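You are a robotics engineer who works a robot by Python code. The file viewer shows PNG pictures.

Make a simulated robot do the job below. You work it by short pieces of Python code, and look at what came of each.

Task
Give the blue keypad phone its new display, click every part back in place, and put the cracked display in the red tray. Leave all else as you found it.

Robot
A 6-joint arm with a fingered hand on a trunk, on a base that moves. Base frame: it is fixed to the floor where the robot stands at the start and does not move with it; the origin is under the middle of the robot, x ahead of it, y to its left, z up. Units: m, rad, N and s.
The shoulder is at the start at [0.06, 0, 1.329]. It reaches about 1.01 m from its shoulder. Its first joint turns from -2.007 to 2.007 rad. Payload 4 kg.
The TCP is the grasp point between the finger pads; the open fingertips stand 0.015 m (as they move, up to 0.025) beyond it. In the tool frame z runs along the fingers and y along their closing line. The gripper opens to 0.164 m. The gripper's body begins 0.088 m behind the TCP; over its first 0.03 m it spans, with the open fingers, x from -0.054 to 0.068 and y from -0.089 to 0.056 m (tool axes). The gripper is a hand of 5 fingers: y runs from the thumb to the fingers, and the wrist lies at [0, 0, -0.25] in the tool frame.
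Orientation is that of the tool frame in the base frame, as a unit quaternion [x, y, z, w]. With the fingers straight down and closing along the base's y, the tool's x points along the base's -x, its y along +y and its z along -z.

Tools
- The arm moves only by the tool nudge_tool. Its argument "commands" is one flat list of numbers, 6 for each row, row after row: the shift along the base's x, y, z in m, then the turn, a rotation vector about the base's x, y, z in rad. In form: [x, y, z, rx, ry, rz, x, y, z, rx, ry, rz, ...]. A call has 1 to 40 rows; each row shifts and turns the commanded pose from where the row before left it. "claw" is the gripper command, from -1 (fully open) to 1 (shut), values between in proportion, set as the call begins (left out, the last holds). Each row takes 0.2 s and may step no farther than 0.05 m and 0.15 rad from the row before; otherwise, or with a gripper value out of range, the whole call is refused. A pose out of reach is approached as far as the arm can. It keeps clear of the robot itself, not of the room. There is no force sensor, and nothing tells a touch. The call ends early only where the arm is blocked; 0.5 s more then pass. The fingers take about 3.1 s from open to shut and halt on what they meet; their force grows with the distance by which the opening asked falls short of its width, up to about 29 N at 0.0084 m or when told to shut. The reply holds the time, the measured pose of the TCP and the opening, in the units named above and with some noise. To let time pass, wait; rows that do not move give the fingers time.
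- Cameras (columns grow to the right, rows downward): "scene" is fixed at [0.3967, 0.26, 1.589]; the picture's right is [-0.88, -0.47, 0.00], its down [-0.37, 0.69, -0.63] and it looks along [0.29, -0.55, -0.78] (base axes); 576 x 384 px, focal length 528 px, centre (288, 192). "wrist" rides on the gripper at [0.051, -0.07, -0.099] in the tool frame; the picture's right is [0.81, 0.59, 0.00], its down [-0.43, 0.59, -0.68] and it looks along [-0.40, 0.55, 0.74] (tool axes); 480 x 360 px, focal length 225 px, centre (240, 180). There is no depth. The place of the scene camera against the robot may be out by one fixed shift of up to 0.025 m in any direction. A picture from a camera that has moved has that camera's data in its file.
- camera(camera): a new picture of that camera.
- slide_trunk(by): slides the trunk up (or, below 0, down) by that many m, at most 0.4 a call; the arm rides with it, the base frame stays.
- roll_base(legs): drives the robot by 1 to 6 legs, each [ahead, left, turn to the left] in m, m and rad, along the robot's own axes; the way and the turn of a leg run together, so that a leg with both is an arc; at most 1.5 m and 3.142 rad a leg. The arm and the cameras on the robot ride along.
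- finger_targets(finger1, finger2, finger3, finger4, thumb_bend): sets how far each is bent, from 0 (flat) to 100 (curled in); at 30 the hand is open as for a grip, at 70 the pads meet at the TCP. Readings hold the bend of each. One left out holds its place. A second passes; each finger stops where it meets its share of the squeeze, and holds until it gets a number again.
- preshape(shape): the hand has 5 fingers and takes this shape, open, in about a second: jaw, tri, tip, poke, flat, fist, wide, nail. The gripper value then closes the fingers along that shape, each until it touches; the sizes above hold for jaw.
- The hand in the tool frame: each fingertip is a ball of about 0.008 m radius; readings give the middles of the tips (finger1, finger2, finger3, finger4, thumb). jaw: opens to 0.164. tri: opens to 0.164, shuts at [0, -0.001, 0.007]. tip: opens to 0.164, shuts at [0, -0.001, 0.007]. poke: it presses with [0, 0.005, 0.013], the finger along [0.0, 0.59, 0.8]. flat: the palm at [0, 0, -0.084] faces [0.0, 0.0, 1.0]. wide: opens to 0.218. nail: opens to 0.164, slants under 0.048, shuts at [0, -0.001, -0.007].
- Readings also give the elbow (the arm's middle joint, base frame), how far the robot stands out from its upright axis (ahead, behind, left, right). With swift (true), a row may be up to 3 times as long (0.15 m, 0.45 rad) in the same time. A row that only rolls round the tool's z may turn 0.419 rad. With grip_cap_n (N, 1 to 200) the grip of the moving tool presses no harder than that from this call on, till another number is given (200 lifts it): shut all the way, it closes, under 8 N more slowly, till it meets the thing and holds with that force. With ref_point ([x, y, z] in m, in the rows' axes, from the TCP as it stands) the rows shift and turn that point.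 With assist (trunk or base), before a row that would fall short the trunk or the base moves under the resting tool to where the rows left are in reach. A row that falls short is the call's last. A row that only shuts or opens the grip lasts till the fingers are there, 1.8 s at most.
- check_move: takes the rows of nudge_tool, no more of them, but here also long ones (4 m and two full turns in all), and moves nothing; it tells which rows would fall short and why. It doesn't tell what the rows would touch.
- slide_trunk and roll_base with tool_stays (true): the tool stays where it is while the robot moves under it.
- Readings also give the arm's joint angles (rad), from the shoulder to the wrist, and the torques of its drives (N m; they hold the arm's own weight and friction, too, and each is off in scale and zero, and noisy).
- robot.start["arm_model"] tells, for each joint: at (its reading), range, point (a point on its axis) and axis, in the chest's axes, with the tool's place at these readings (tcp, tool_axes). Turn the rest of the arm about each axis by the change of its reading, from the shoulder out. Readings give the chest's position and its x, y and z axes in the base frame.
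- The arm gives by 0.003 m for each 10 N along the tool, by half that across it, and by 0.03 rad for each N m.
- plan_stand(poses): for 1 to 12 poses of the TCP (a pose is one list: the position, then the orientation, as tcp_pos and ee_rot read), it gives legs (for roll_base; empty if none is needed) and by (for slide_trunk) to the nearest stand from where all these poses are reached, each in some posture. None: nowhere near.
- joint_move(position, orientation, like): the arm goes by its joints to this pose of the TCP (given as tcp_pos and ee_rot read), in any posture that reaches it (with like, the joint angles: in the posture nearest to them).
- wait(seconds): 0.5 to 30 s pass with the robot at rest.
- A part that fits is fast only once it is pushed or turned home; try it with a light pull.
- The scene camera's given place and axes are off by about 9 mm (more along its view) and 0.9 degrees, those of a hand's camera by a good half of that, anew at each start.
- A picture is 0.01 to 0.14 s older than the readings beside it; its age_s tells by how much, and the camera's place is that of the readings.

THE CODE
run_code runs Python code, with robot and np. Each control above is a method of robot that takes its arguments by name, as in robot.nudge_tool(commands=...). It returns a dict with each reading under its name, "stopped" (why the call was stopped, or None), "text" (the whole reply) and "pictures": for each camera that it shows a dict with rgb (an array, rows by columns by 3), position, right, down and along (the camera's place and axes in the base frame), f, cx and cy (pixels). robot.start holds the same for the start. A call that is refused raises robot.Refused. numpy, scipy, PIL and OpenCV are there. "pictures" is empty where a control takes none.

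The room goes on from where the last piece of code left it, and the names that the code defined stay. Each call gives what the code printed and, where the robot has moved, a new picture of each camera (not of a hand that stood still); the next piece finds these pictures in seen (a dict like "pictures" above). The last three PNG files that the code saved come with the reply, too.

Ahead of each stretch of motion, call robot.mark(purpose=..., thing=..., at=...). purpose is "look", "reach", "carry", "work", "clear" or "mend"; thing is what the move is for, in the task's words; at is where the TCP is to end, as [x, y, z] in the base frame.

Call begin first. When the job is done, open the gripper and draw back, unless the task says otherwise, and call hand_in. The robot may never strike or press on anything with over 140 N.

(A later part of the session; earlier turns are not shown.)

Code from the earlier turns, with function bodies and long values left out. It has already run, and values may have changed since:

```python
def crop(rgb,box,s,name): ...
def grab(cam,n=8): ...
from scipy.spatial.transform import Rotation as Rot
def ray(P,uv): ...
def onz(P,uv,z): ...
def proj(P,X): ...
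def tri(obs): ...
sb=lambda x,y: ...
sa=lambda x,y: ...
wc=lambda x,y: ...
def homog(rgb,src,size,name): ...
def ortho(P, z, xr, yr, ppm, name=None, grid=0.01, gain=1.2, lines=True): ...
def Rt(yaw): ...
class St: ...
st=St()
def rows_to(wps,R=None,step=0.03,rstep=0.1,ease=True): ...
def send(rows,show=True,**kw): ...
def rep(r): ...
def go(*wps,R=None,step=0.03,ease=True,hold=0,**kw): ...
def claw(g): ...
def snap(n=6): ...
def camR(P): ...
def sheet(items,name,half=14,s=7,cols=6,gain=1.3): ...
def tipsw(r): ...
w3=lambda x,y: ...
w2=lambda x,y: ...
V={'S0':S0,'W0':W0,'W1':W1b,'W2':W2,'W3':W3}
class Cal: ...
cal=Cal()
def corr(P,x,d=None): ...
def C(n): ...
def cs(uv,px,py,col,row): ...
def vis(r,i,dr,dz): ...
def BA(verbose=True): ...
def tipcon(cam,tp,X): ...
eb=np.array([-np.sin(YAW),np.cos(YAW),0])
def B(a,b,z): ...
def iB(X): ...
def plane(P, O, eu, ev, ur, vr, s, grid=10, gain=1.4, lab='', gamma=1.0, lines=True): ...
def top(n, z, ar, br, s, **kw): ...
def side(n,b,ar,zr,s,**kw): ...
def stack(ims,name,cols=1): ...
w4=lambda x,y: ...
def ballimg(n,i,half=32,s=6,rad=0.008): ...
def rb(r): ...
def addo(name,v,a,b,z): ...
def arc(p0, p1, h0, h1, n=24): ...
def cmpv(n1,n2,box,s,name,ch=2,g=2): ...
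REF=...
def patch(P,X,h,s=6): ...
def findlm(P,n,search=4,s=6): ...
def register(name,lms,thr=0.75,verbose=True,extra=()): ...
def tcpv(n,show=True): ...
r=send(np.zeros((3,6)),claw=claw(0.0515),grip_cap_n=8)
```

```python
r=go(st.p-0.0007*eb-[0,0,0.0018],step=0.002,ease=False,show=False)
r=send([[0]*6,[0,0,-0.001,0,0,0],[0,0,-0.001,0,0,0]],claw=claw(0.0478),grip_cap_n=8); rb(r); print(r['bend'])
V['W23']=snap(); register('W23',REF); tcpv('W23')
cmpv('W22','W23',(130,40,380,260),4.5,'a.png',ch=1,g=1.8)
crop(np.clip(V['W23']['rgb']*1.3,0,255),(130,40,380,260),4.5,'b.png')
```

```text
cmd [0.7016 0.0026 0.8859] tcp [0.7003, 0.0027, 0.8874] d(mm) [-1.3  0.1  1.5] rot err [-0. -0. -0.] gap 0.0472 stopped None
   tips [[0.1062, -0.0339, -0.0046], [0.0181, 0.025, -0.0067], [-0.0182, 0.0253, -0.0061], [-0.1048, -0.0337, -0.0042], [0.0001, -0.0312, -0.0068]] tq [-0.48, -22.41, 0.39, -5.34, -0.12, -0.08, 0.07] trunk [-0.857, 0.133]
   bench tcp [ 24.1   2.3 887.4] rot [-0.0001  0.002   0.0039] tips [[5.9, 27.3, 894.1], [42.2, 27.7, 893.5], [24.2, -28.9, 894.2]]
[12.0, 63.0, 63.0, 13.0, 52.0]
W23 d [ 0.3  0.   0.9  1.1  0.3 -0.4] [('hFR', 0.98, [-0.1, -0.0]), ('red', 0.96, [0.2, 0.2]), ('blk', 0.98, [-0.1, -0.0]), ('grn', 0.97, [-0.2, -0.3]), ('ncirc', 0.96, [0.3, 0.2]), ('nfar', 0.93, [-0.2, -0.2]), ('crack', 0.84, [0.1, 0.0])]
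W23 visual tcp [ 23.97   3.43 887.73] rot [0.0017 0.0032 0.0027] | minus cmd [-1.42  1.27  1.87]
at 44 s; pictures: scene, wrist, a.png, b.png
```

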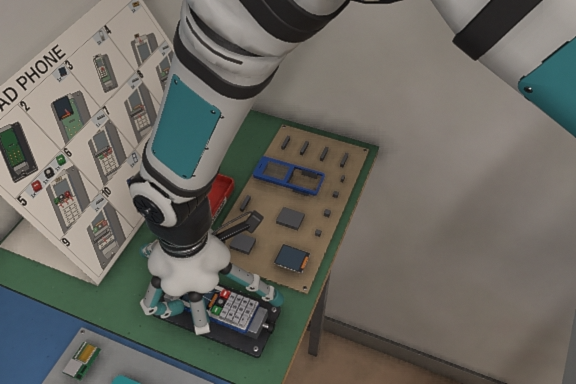

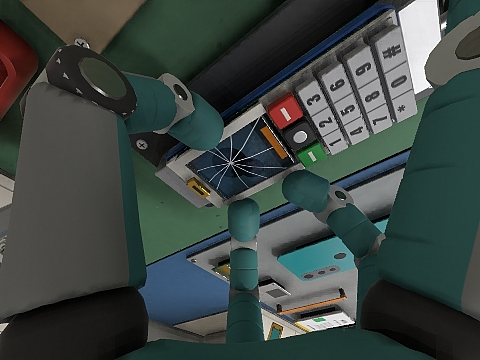

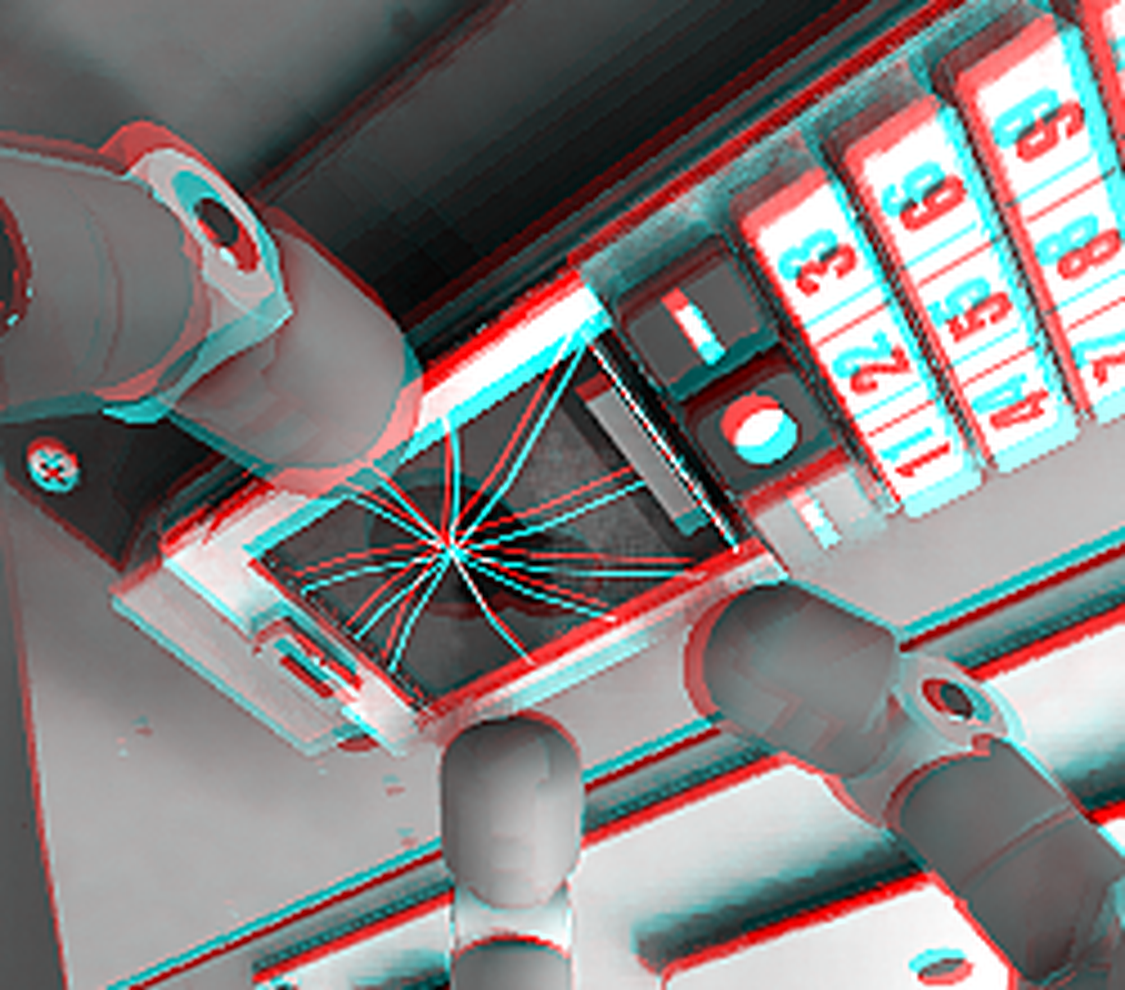

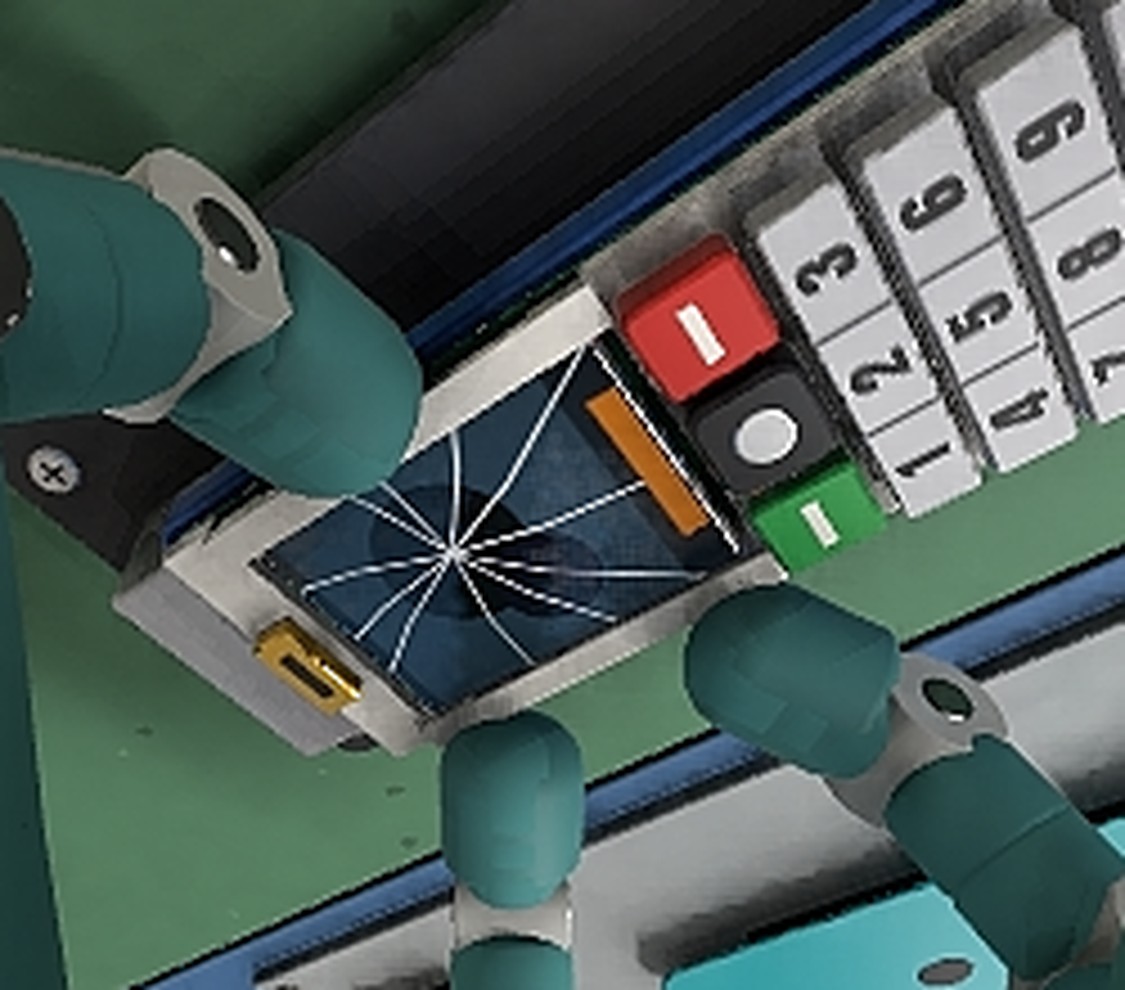

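```python
r=send(np.zeros((1,6)),claw=claw(0.036),grip_cap_n=14); rb(r); print(r['bend'])
V['W24']=snap(); register('W24',REF); tcpv('W24')
robot.mark(purpose='work',thing='white frame: pull it off',at=B(24,3,900).tolist())
G_frame=(st.p.copy(),st.R)
r=go(st.p+[0,0,0.003],step=0.0015,ease=False); rb(r); print(r['bend'])
V['W25']=snap(); register('W25',['hFR','hNL','b2','ncirc','nfar','crack']); tcpv('W25')
cmpv('W24','W25',(130,0,410,260),4,'a.png',ch=1,g=1.6)
crop(np.clip(V['W25']['rgb']*1.3,0,255),(130,0,410,260),4,'b.png')
```

```text
cmd [0.7016 0.0026 0.8859] tcp [0.7003, 0.0025, 0.8873] d(mm) [-1.3 -0.1  1.4] rot err [-0. -0. -0.] gap 0.047 stopped None
   tips [[0.1014, -0.0332, -0.0011], [0.0181, 0.0244, -0.0078], [-0.0173, 0.0251, -0.0081], [-0.1048, -0.0342, -0.0027], [-0.0004, -0.032, -0.0082]] tq [-0.61, -22.56, 0.73, -5.41, 0.04, -0.04, 0.0] trunk [-0.857, 0.133]
   bench tcp [ 24.1   2.1 887.3] rot [-0.0001  0.002   0.0039] tips [[5.9, 26.5, 895.1], [41.3, 27.3, 895.4], [24.7, -29.9, 895.5]]
[15.0, 64.0, 64.0, 13.0, 52.0]
W24 d [ 0.3 -0.   0.8  1.2  0.3 -0.4] [('hFR', 0.98, [-0.1, -0.1]), ('red', 0.96, [0.2, 0.3]), ('blk', 0.98, [-0.1, 0.0]), ('grn', 0.97, [-0.2, -0.2]), ('ncirc', 0.97, [0.4, 0.2]), ('nfar', 0.96, [-0.1, -0.1]), ('crack', 0.85, [0.1, -0.1])]
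W24 visual tcp [ 24.02   3.26 887.51] rot [0.0015 0.0036 0.0033] | minus cmd [-1.38  1.1   1.65]
cmd [0.7016 0.0026 0.8889] tcp [0.7003, 0.0025, 0.8876] d(mm) [-1.3 -0.1 -1.3] rot err [-0.     0.002 -0.   ] gap 0.047 stopped None
   tips [[0.1024, -0.0325, -0.0037], [0.0174, 0.025, -0.007], [-0.0173, 0.0251, -0.0081], [-0.1045, -0.0337, -0.0035], [-0.0004, -0.032, -0.0082]] tq [-0.67, -25.36, 0.05, -5.44, -0.07, 0.21, 0.06] trunk [-0.857, 0.133]
   bench tcp [ 24.1   2.1 887.6] rot [-0.0002  0.004   0.0039] tips [[6.6, 27.1, 894.7], [41.3, 27.3, 895.6], [24.7, -29.9, 895.8]]
[15.0, 64.0, 64.0, 12.0, 52.0]
W25 d [ 0.3 -0.   1.1  0.7  0.4 -0.5] [('hFR', 0.98, [0.0, 0.1]), ('ncirc', 0.97, [0.2, 0.1]), ('nfar', 0.93, [-0.2, -0.2]), ('crack', 0.84, [-0.0, -0.0])]
W25 visual tcp [ 23.89   3.15 888.1 ] rot [0.0005 0.0046 0.0026] | minus cmd [-1.51  0.99 -0.77]
at 45 s; pictures: scene, wrist, a.png, b.png
```

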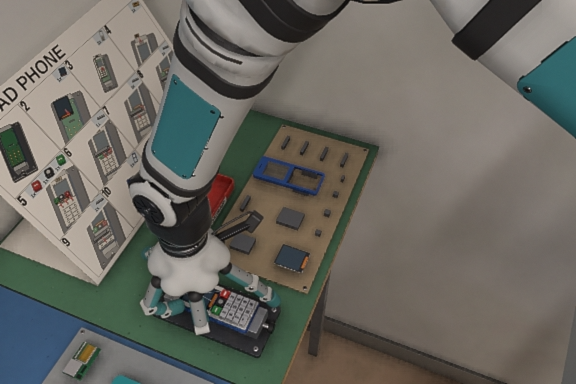

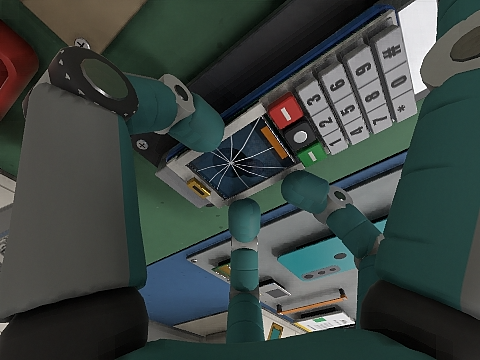

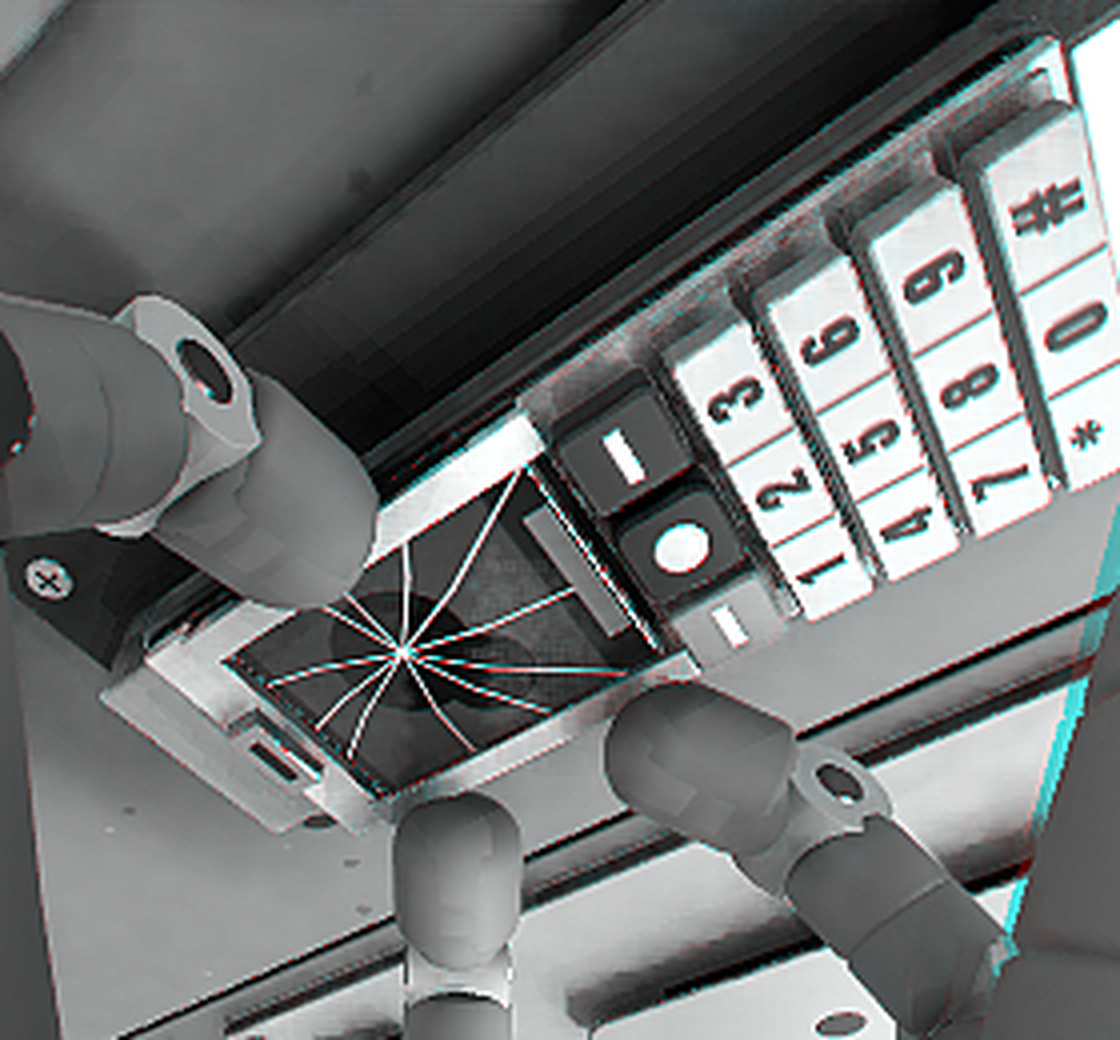

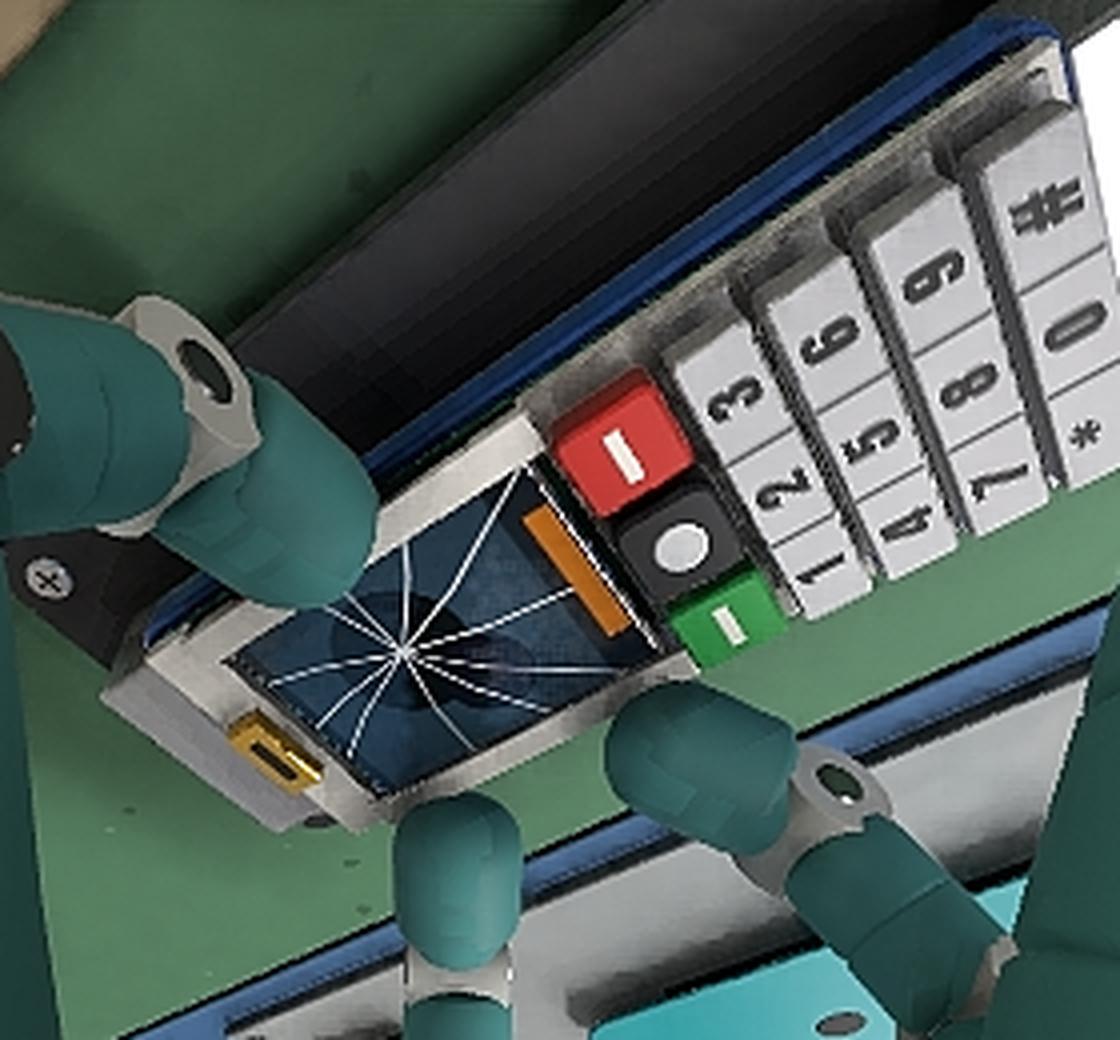

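```python
r=go(st.p+[0,0,0.002],step=0.001,ease=False); rb(r); print(r['bend'])
V['W26']=snap(); register('W26',['hFR','hNL','b2','ncirc','nfar','crack']); tcpv('W26')
cmpv('W25','W26',(130,0,410,260),4,'a.png',ch=1,g=1.6)
```

```text
cmd [0.7016 0.0026 0.8909] tcp [0.6996, 0.0036, 0.8881] d(mm) [-2.   1.  -2.8] rot err [-0. -0. -0.] gap 0.0468 stopped None
   tips [[0.1026, -0.0338, -0.0034], [0.0174, 0.025, -0.007], [-0.017, 0.0251, -0.0074], [-0.1045, -0.0337, -0.0035], [0.0002, -0.0308, -0.0069]] tq [-0.49, -28.03, 0.37, -6.08, 0.07, 0.19, 0.02] trunk [-0.857, 0.133]
   bench tcp [ 23.5   3.3 888.1] rot [-0.0001  0.002   0.0039] tips [[6.0, 28.2, 895.1], [40.4, 28.5, 895.5], [23.4, -27.5, 895.0]]
[15.0, 63.0, 64.0, 12.0, 53.0]
W26 d [ 0.4  0.4  0.4  0.3  0.5 -0.3] [('hFR', 0.97, [0.1, 0.1]), ('ncirc', 0.96, [0.1, 0.1]), ('nfar', 0.91, [-0.2, -0.2]), ('crack', 0.88, [-0.0, 0.0])]
W26 visual tcp [ 23.77   3.14 888.54] rot [0.0004 0.0043 0.0028] | minus cmd [-1.62  0.98 -2.32]
at 46 s; pictures: scene, wrist, a.png
```

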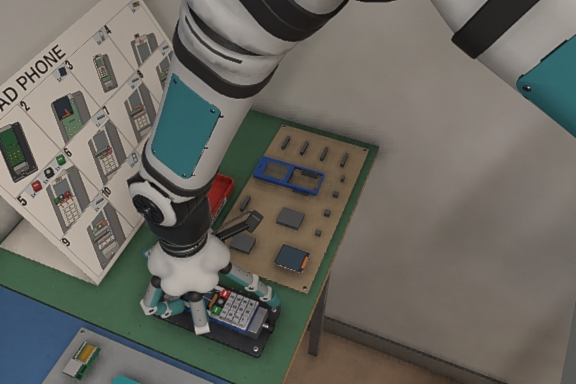

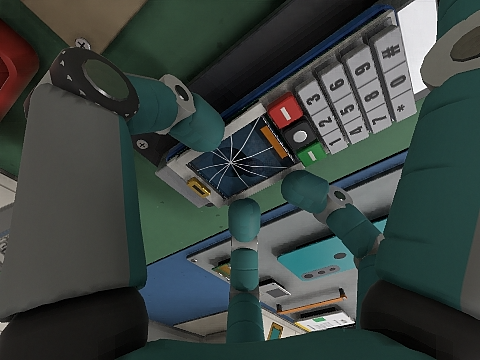

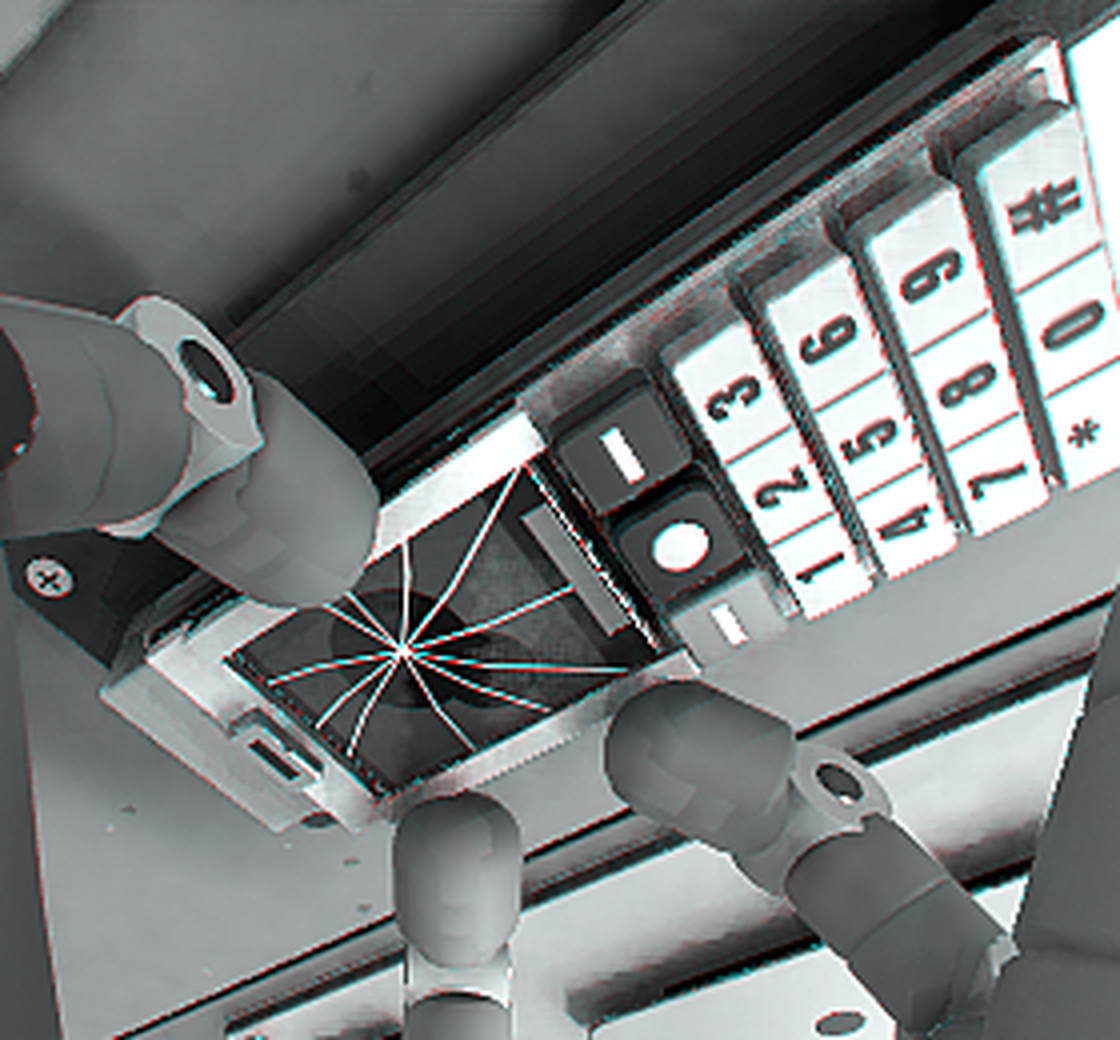

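```python
r=go(st.p+[0,0,0.002],step=0.001,ease=False); rb(r); print(r['bend'])
V['W27']=snap(); register('W27',['hFR','hNL','b2','ncirc','nfar','crack']); tcpv('W27')
cmpv('W26','W27',(130,0,410,260),4,'a.png',ch=1,g=1.6)
```

```text
cmd [0.7016 0.0026 0.8929] tcp [0.6997, 0.0038, 0.893] d(mm) [-1.9  1.2  0.1] rot err [ 0.    -0.002 -0.   ] gap 0.047 stopped None
   tips [[0.1026, -0.0338, -0.0034], [0.0171, 0.0249, -0.0065], [-0.018, 0.0251, -0.0084], [-0.1045, -0.0337, -0.0035], [0.0002, -0.0308, -0.0069]] tq [0.42, -23.5, 1.07, -5.51, -0.03, 0.12, 0.05] trunk [-0.857, 0.133]
   bench tcp [ 23.6   3.5 893. ] rot [0.     0.     0.0039] tips [[6.4, 28.3, 899.5], [41.5, 28.7, 901.4], [23.6, -27.3, 899.9]]
[15.0, 64.0, 64.0, 12.0, 52.0]
W27 d [ 0.1 -0.2  1.4 -0.1 -0.5  0.8] [('hFR', 0.96, [0.0, 0.0]), ('ncirc', 0.94, [0.3, -0.1]), ('nfar', 0.94, [-0.2, 0.0]), ('crack', 0.9, [-0.0, 0.0])]
W27 visual tcp [ 24.1    3.28 894.52] rot [0.001  0.0029 0.0028] | minus cmd [-1.29  1.12  1.66]
at 46 s; pictures: scene, wrist, a.png
```

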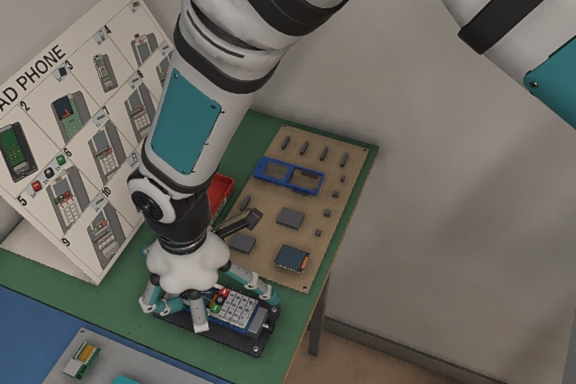

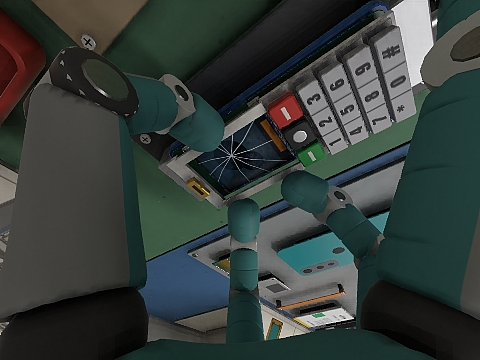

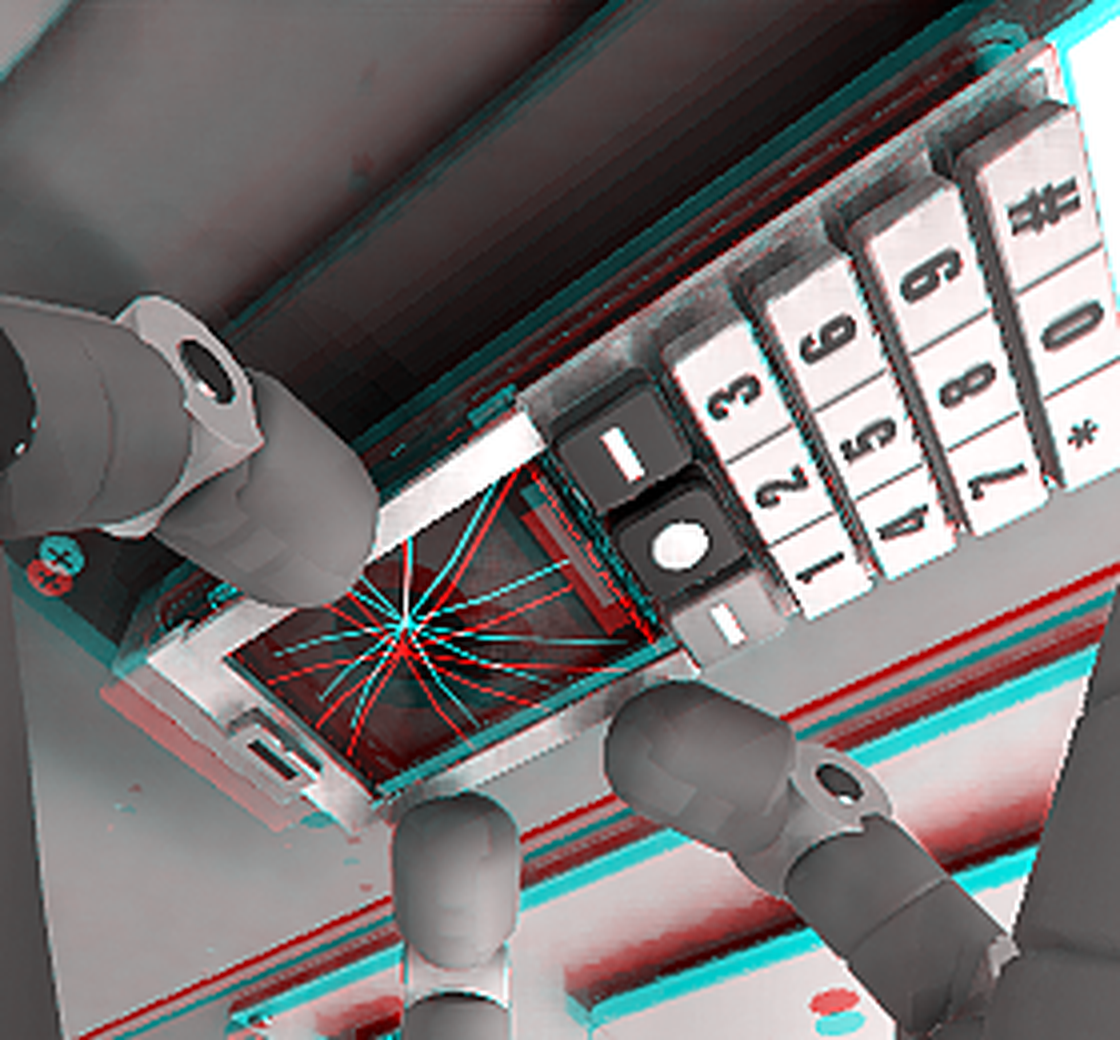

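```python
stack([top('S0',875,(60,190),(-250,-70),5,gain=1.3),top('W8',875,(60,190),(-250,-70),5,gain=1.6),top('W2',875,(60,190),(-250,-70),5,gain=1.6)],'a.png',cols=3)
crop(np.clip(V['W27']['rgb']*1.8,0,255),(130,0,410,260),4,'b.png')
```

```text
at 46 s; pictures: a.png, b.png
```

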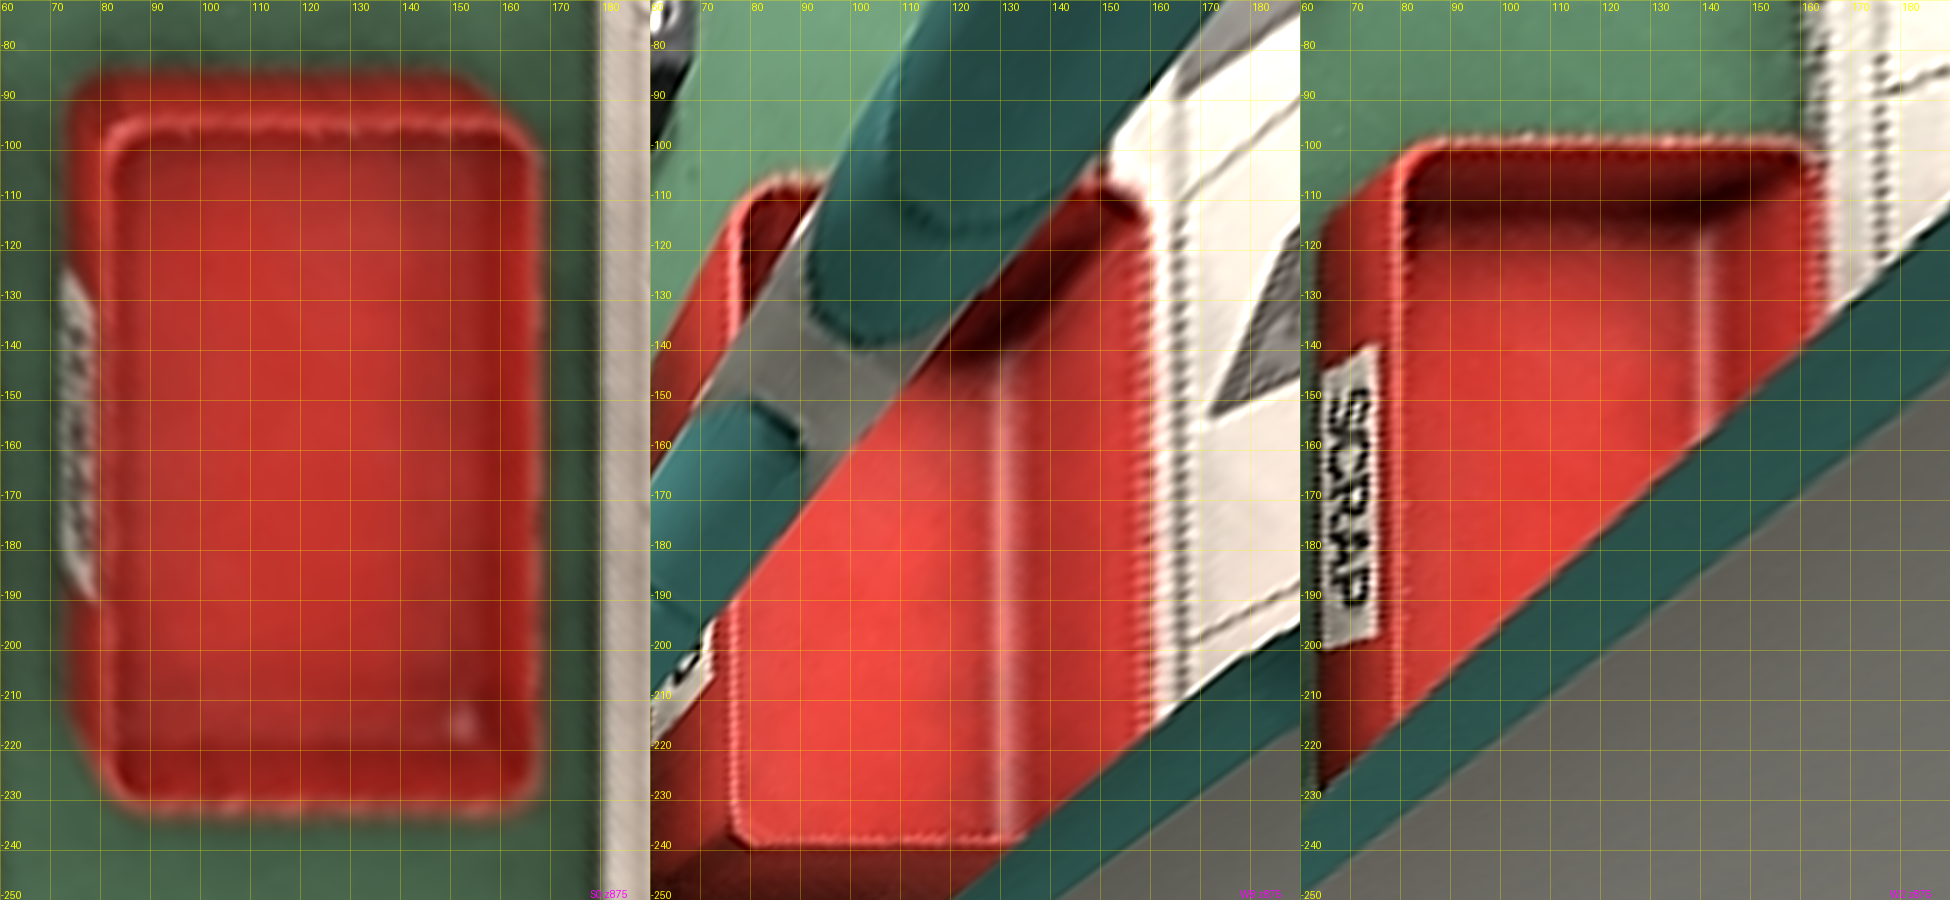

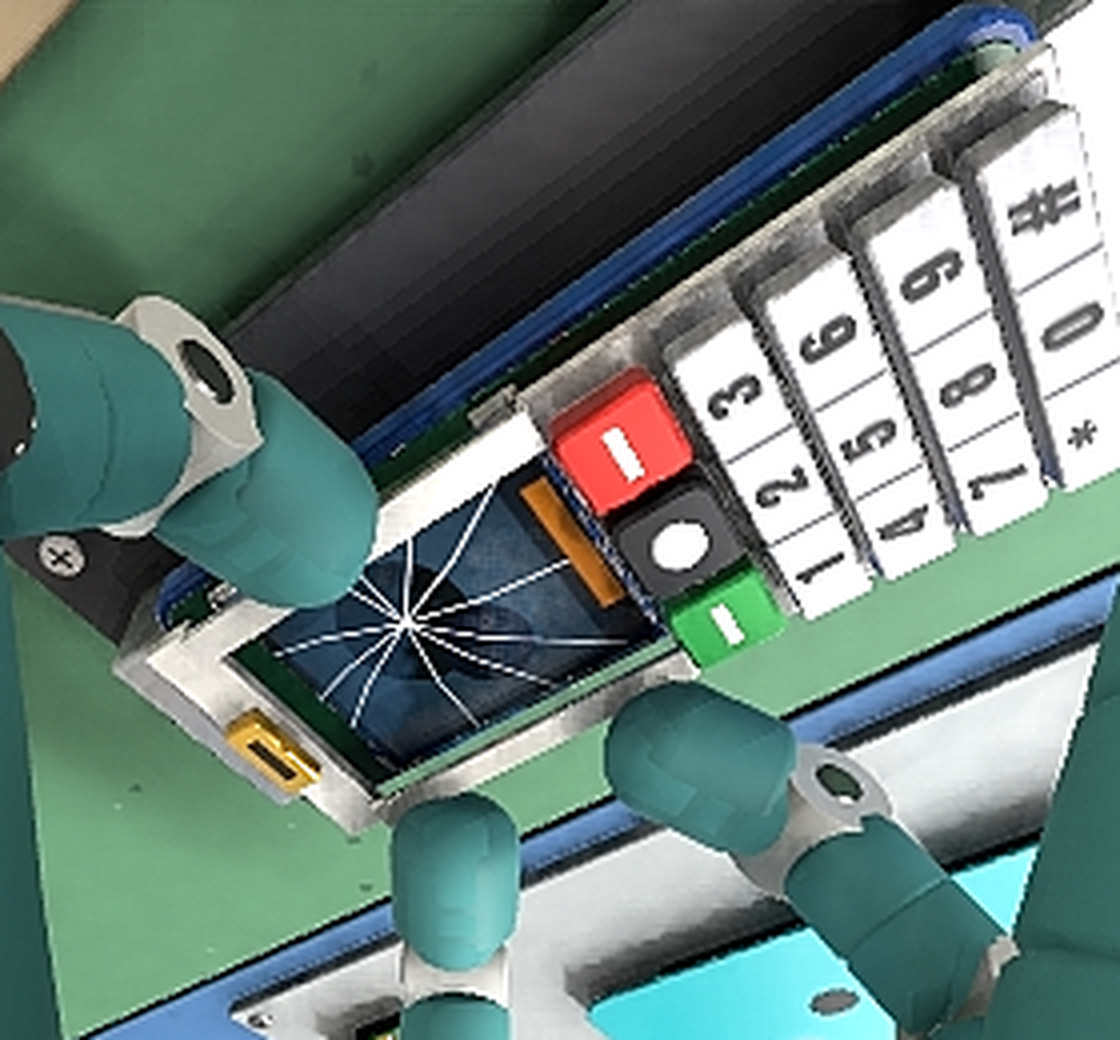

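```python
FY=np.radians(6)
robot.mark(purpose='carry',thing='white frame with the keys to its rest',at=B(16.7,-187.4,866.5).tolist())
Rf=Rot.from_euler('z',FY)*st.R
tgt=B(16.7+1.4,-187.4-0.8,872-1.0)
r=go(*arc(st.p,tgt,0.04,0.055),R=Rf,step=0.028); rb(r); print(r['bend'])
V['W28']=snap(); V['S28']=grab('scene',8); cal.d['W28']=np.zeros(6); tcpv('W28')
crop(np.clip(V['W28']['rgb']*1.5,0,255),(110,0,420,290),3.6,'a.png')
crop(V['S28']['rgb'],(170,150,350,290),6,'b.png')
stack([top('S28',886,(-70,70),(-32,32),8,gain=1.3)],'c.png')
```

```text
cmd [ 0.7122 -0.1876  0.871 ] tcp [0.7111, -0.1871, 0.8705] d(mm) [-1.1  0.5 -0.5] rot err [ 0.002  0.    -0.004] gap 0.047 stopped None
   tips [[0.1034, -0.0336, -0.0032], [0.0181, 0.0254, -0.0067], [-0.0184, 0.0248, -0.0069], [-0.1045, -0.0337, -0.0035], [0.0, -0.031, -0.008]] tq [0.49, -25.98, 0.49, -5.75, -0.09, -0.02, 0.1] trunk [-0.857, 0.133]
   bench tcp [  17.1 -187.6  870.5] rot [0.0019 0.0021 0.1043] tips [[-3.6, -164.3, 877.3], [32.8, -161.1, 877.4], [20.3, -218.5, 878.4]]
[15.0, 64.0, 64.0, 12.0, 52.0]
W28 visual tcp [  16.44 -187.87  869.89] rot [0.0003 0.0015 0.1048] | minus cmd [-1.66  0.33 -1.11]
at 50 s; pictures: scene, wrist, a.png, b.png, c.png
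```

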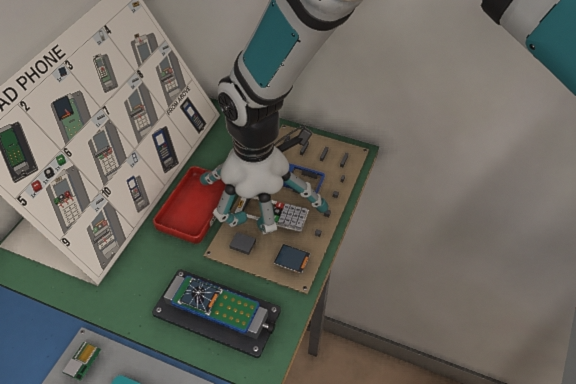

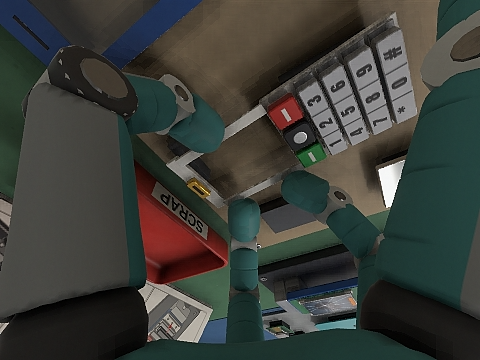

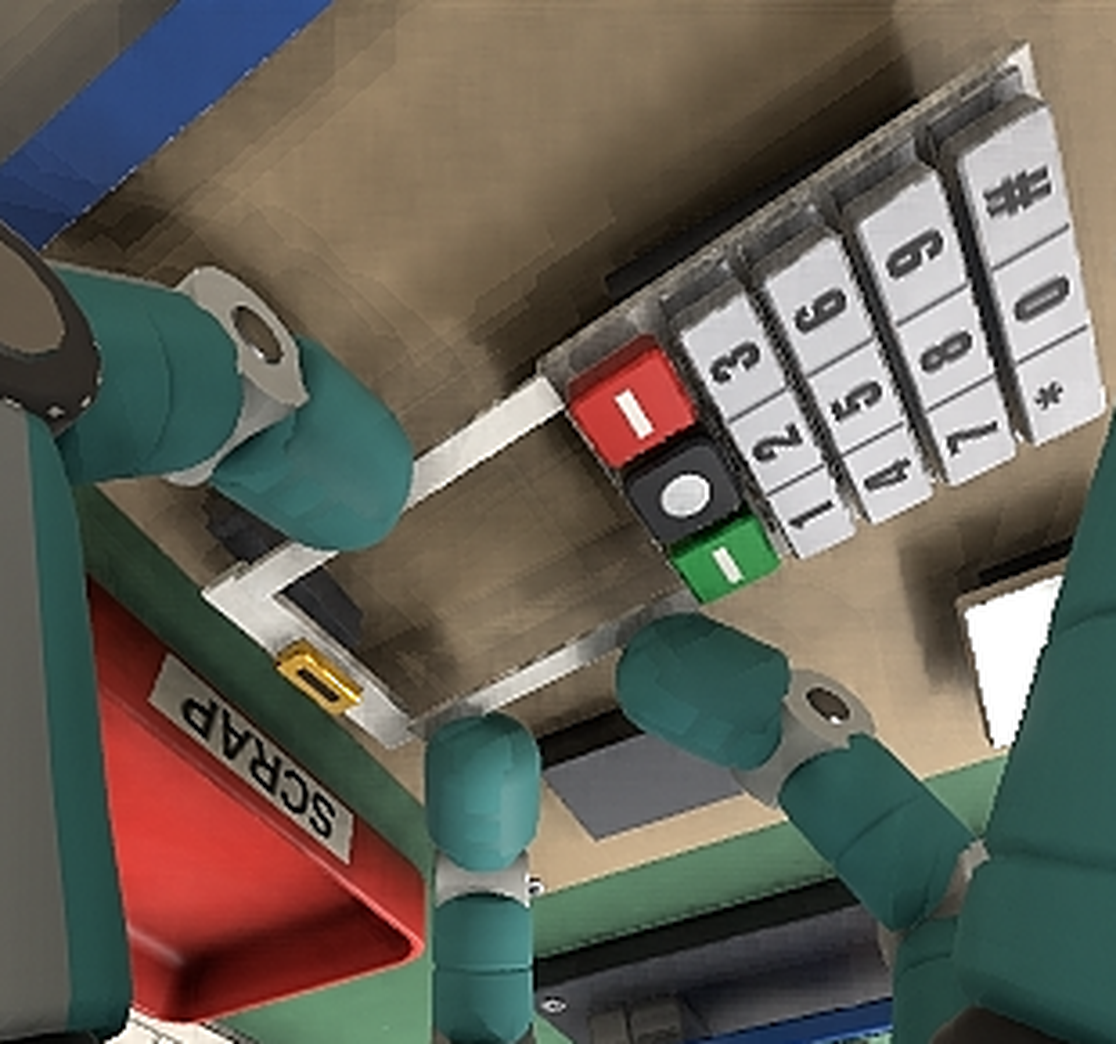

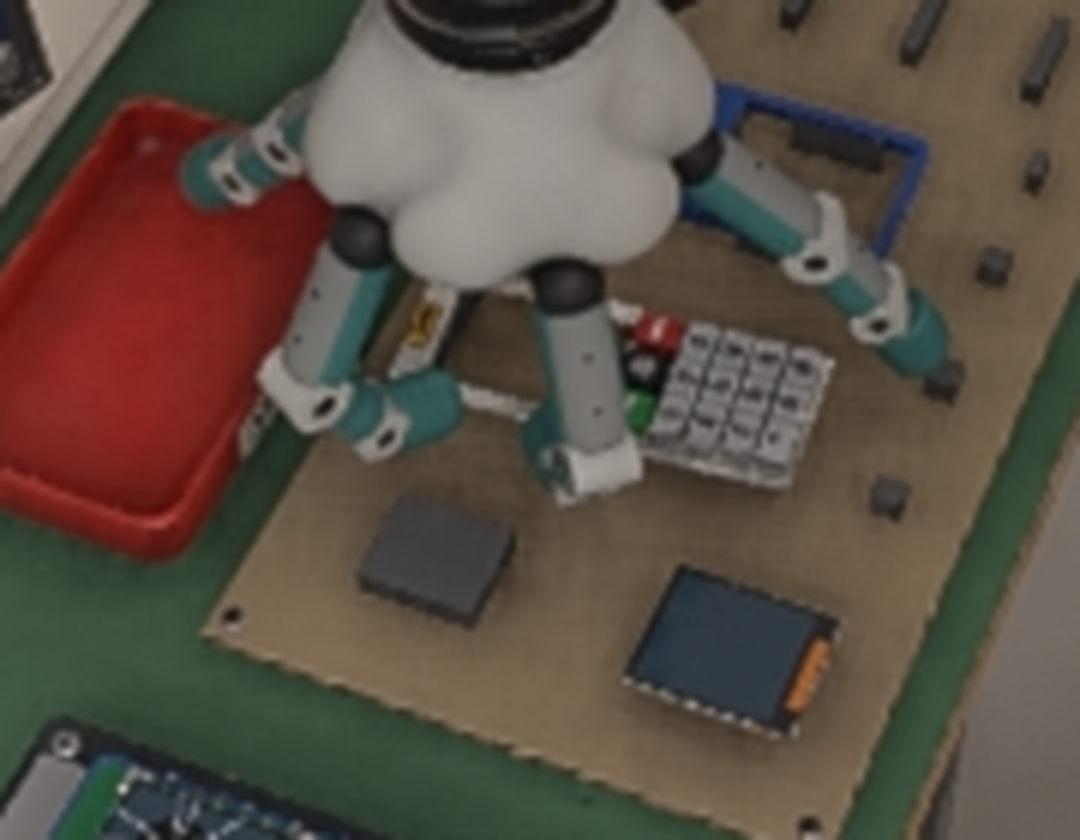

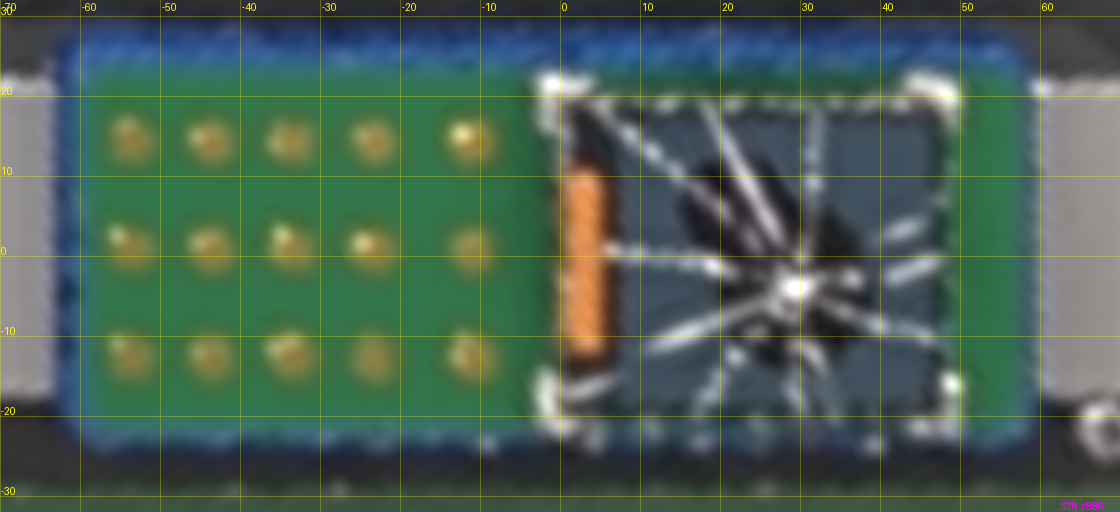

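```python
r=go(st.p-[0,0,0.0052],step=0.002,ease=False); rb(r); print(r['bend'])
V['W29']=snap(); cal.d['W29']=np.zeros(6); tcpv('W29')
cmpv('W28','W29',(130,0,420,260),4,'a.png',ch=1,g=1.6)
```

```text
cmd [ 0.7122 -0.1876  0.8658] tcp [0.7112, -0.1859, 0.868] d(mm) [-1.   1.7  2.2] rot err [ 0.002  0.    -0.004] gap 0.0471 stopped None
   tips [[0.1034, -0.0336, -0.0032], [0.0181, 0.0254, -0.0067], [-0.0184, 0.0248, -0.0069], [-0.1045, -0.0337, -0.0035], [0.0, -0.031, -0.008]] tq [0.03, -25.05, 0.59, -6.43, -0.05, 0.0, 0.02] trunk [-0.857, 0.133]
   bench tcp [  17.3 -186.4  868. ] rot [0.0019 0.0021 0.1043] tips [[-3.4, -163.1, 874.8], [33.0, -159.9, 874.9], [20.5, -217.3, 875.9]]
[15.0, 63.0, 64.0, 12.0, 52.0]
W29 visual tcp [  15.93 -187.77  867.83] rot [ 0.0007 -0.0013  0.1046] | minus cmd [-2.17  0.43  2.03]
at 50 s; pictures: scene, wrist, a.png
```

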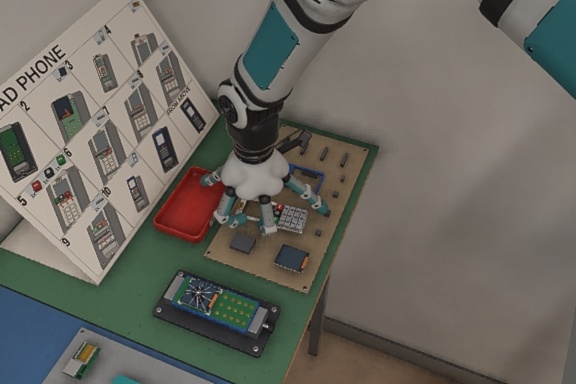

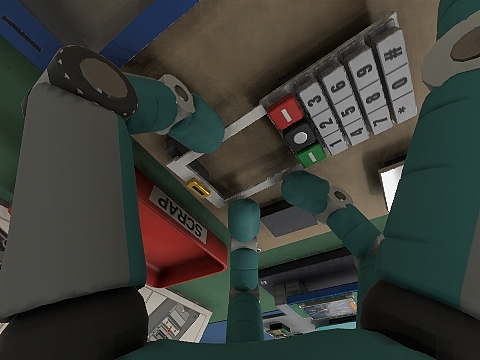

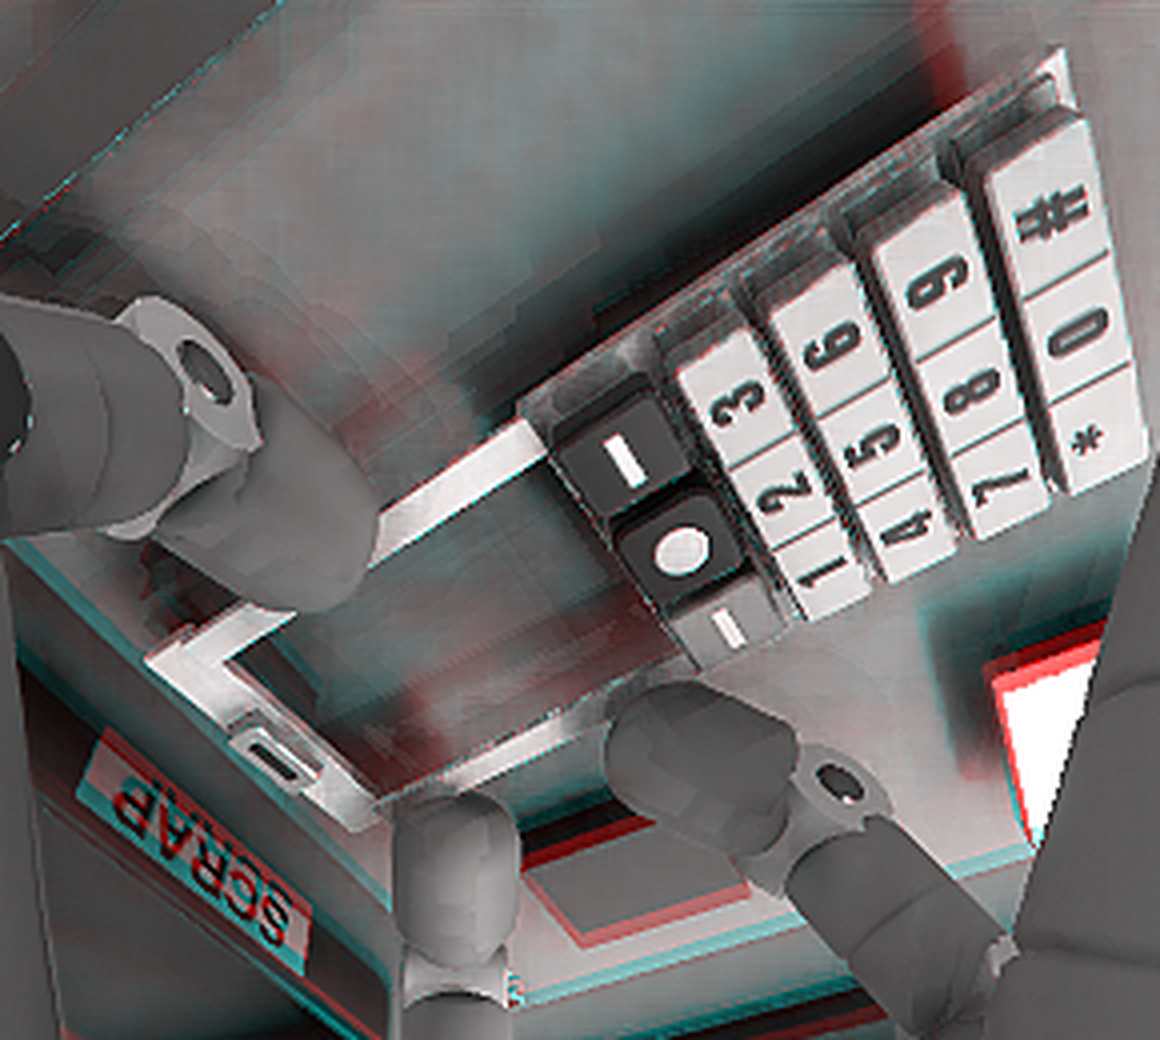

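```python
G_frame_rest=(st.p.copy(),st.R)
robot.mark(purpose='clear',thing='white frame',at=B(17,-187,895).tolist())
r=send([[0,0,0.0008,0,0,0],[0,0,0.0008,0,0,0],[0]*6],claw=claw(0.057)); rb(r); print(r['bend'])
V['W30']=snap(); cal.d['W30']=np.zeros(6); tcpv('W30')
cmpv('W29','W30',(130,0,420,260),4,'a.png',ch=1,g=1.6)
```

```text
cmd [ 0.7122 -0.1876  0.8674] tcp [0.7109, -0.1874, 0.8681] d(mm) [-1.3  0.2  0.7] rot err [ 0.002  0.    -0.004] gap 0.0563 stopped None
   tips [[0.1084, -0.0354, -0.0081], [0.0211, 0.0288, -0.0022], [-0.0214, 0.0298, -0.0023], [-0.1094, -0.0352, -0.0078], [0.0002, -0.0361, -0.0018]] tq [-0.13, -25.66, 0.1, -5.59, -0.09, 0.07, 0.06] trunk [-0.857, 0.133]
   bench tcp [  16.8 -187.9  868.1] rot [0.0019 0.0021 0.1043] tips [[-7.2, -161.5, 870.4], [35.0, -156.1, 870.4], [20.4, -223.8, 869.8]]
[5.0, 59.0, 58.0, 3.0, 50.0]
W30 visual tcp [  15.56 -187.91  866.9 ] rot [-0.      0.0031  0.1025] | minus cmd [-2.54  0.29 -0.5 ]
at 52 s; pictures: scene, wrist, a.png
```

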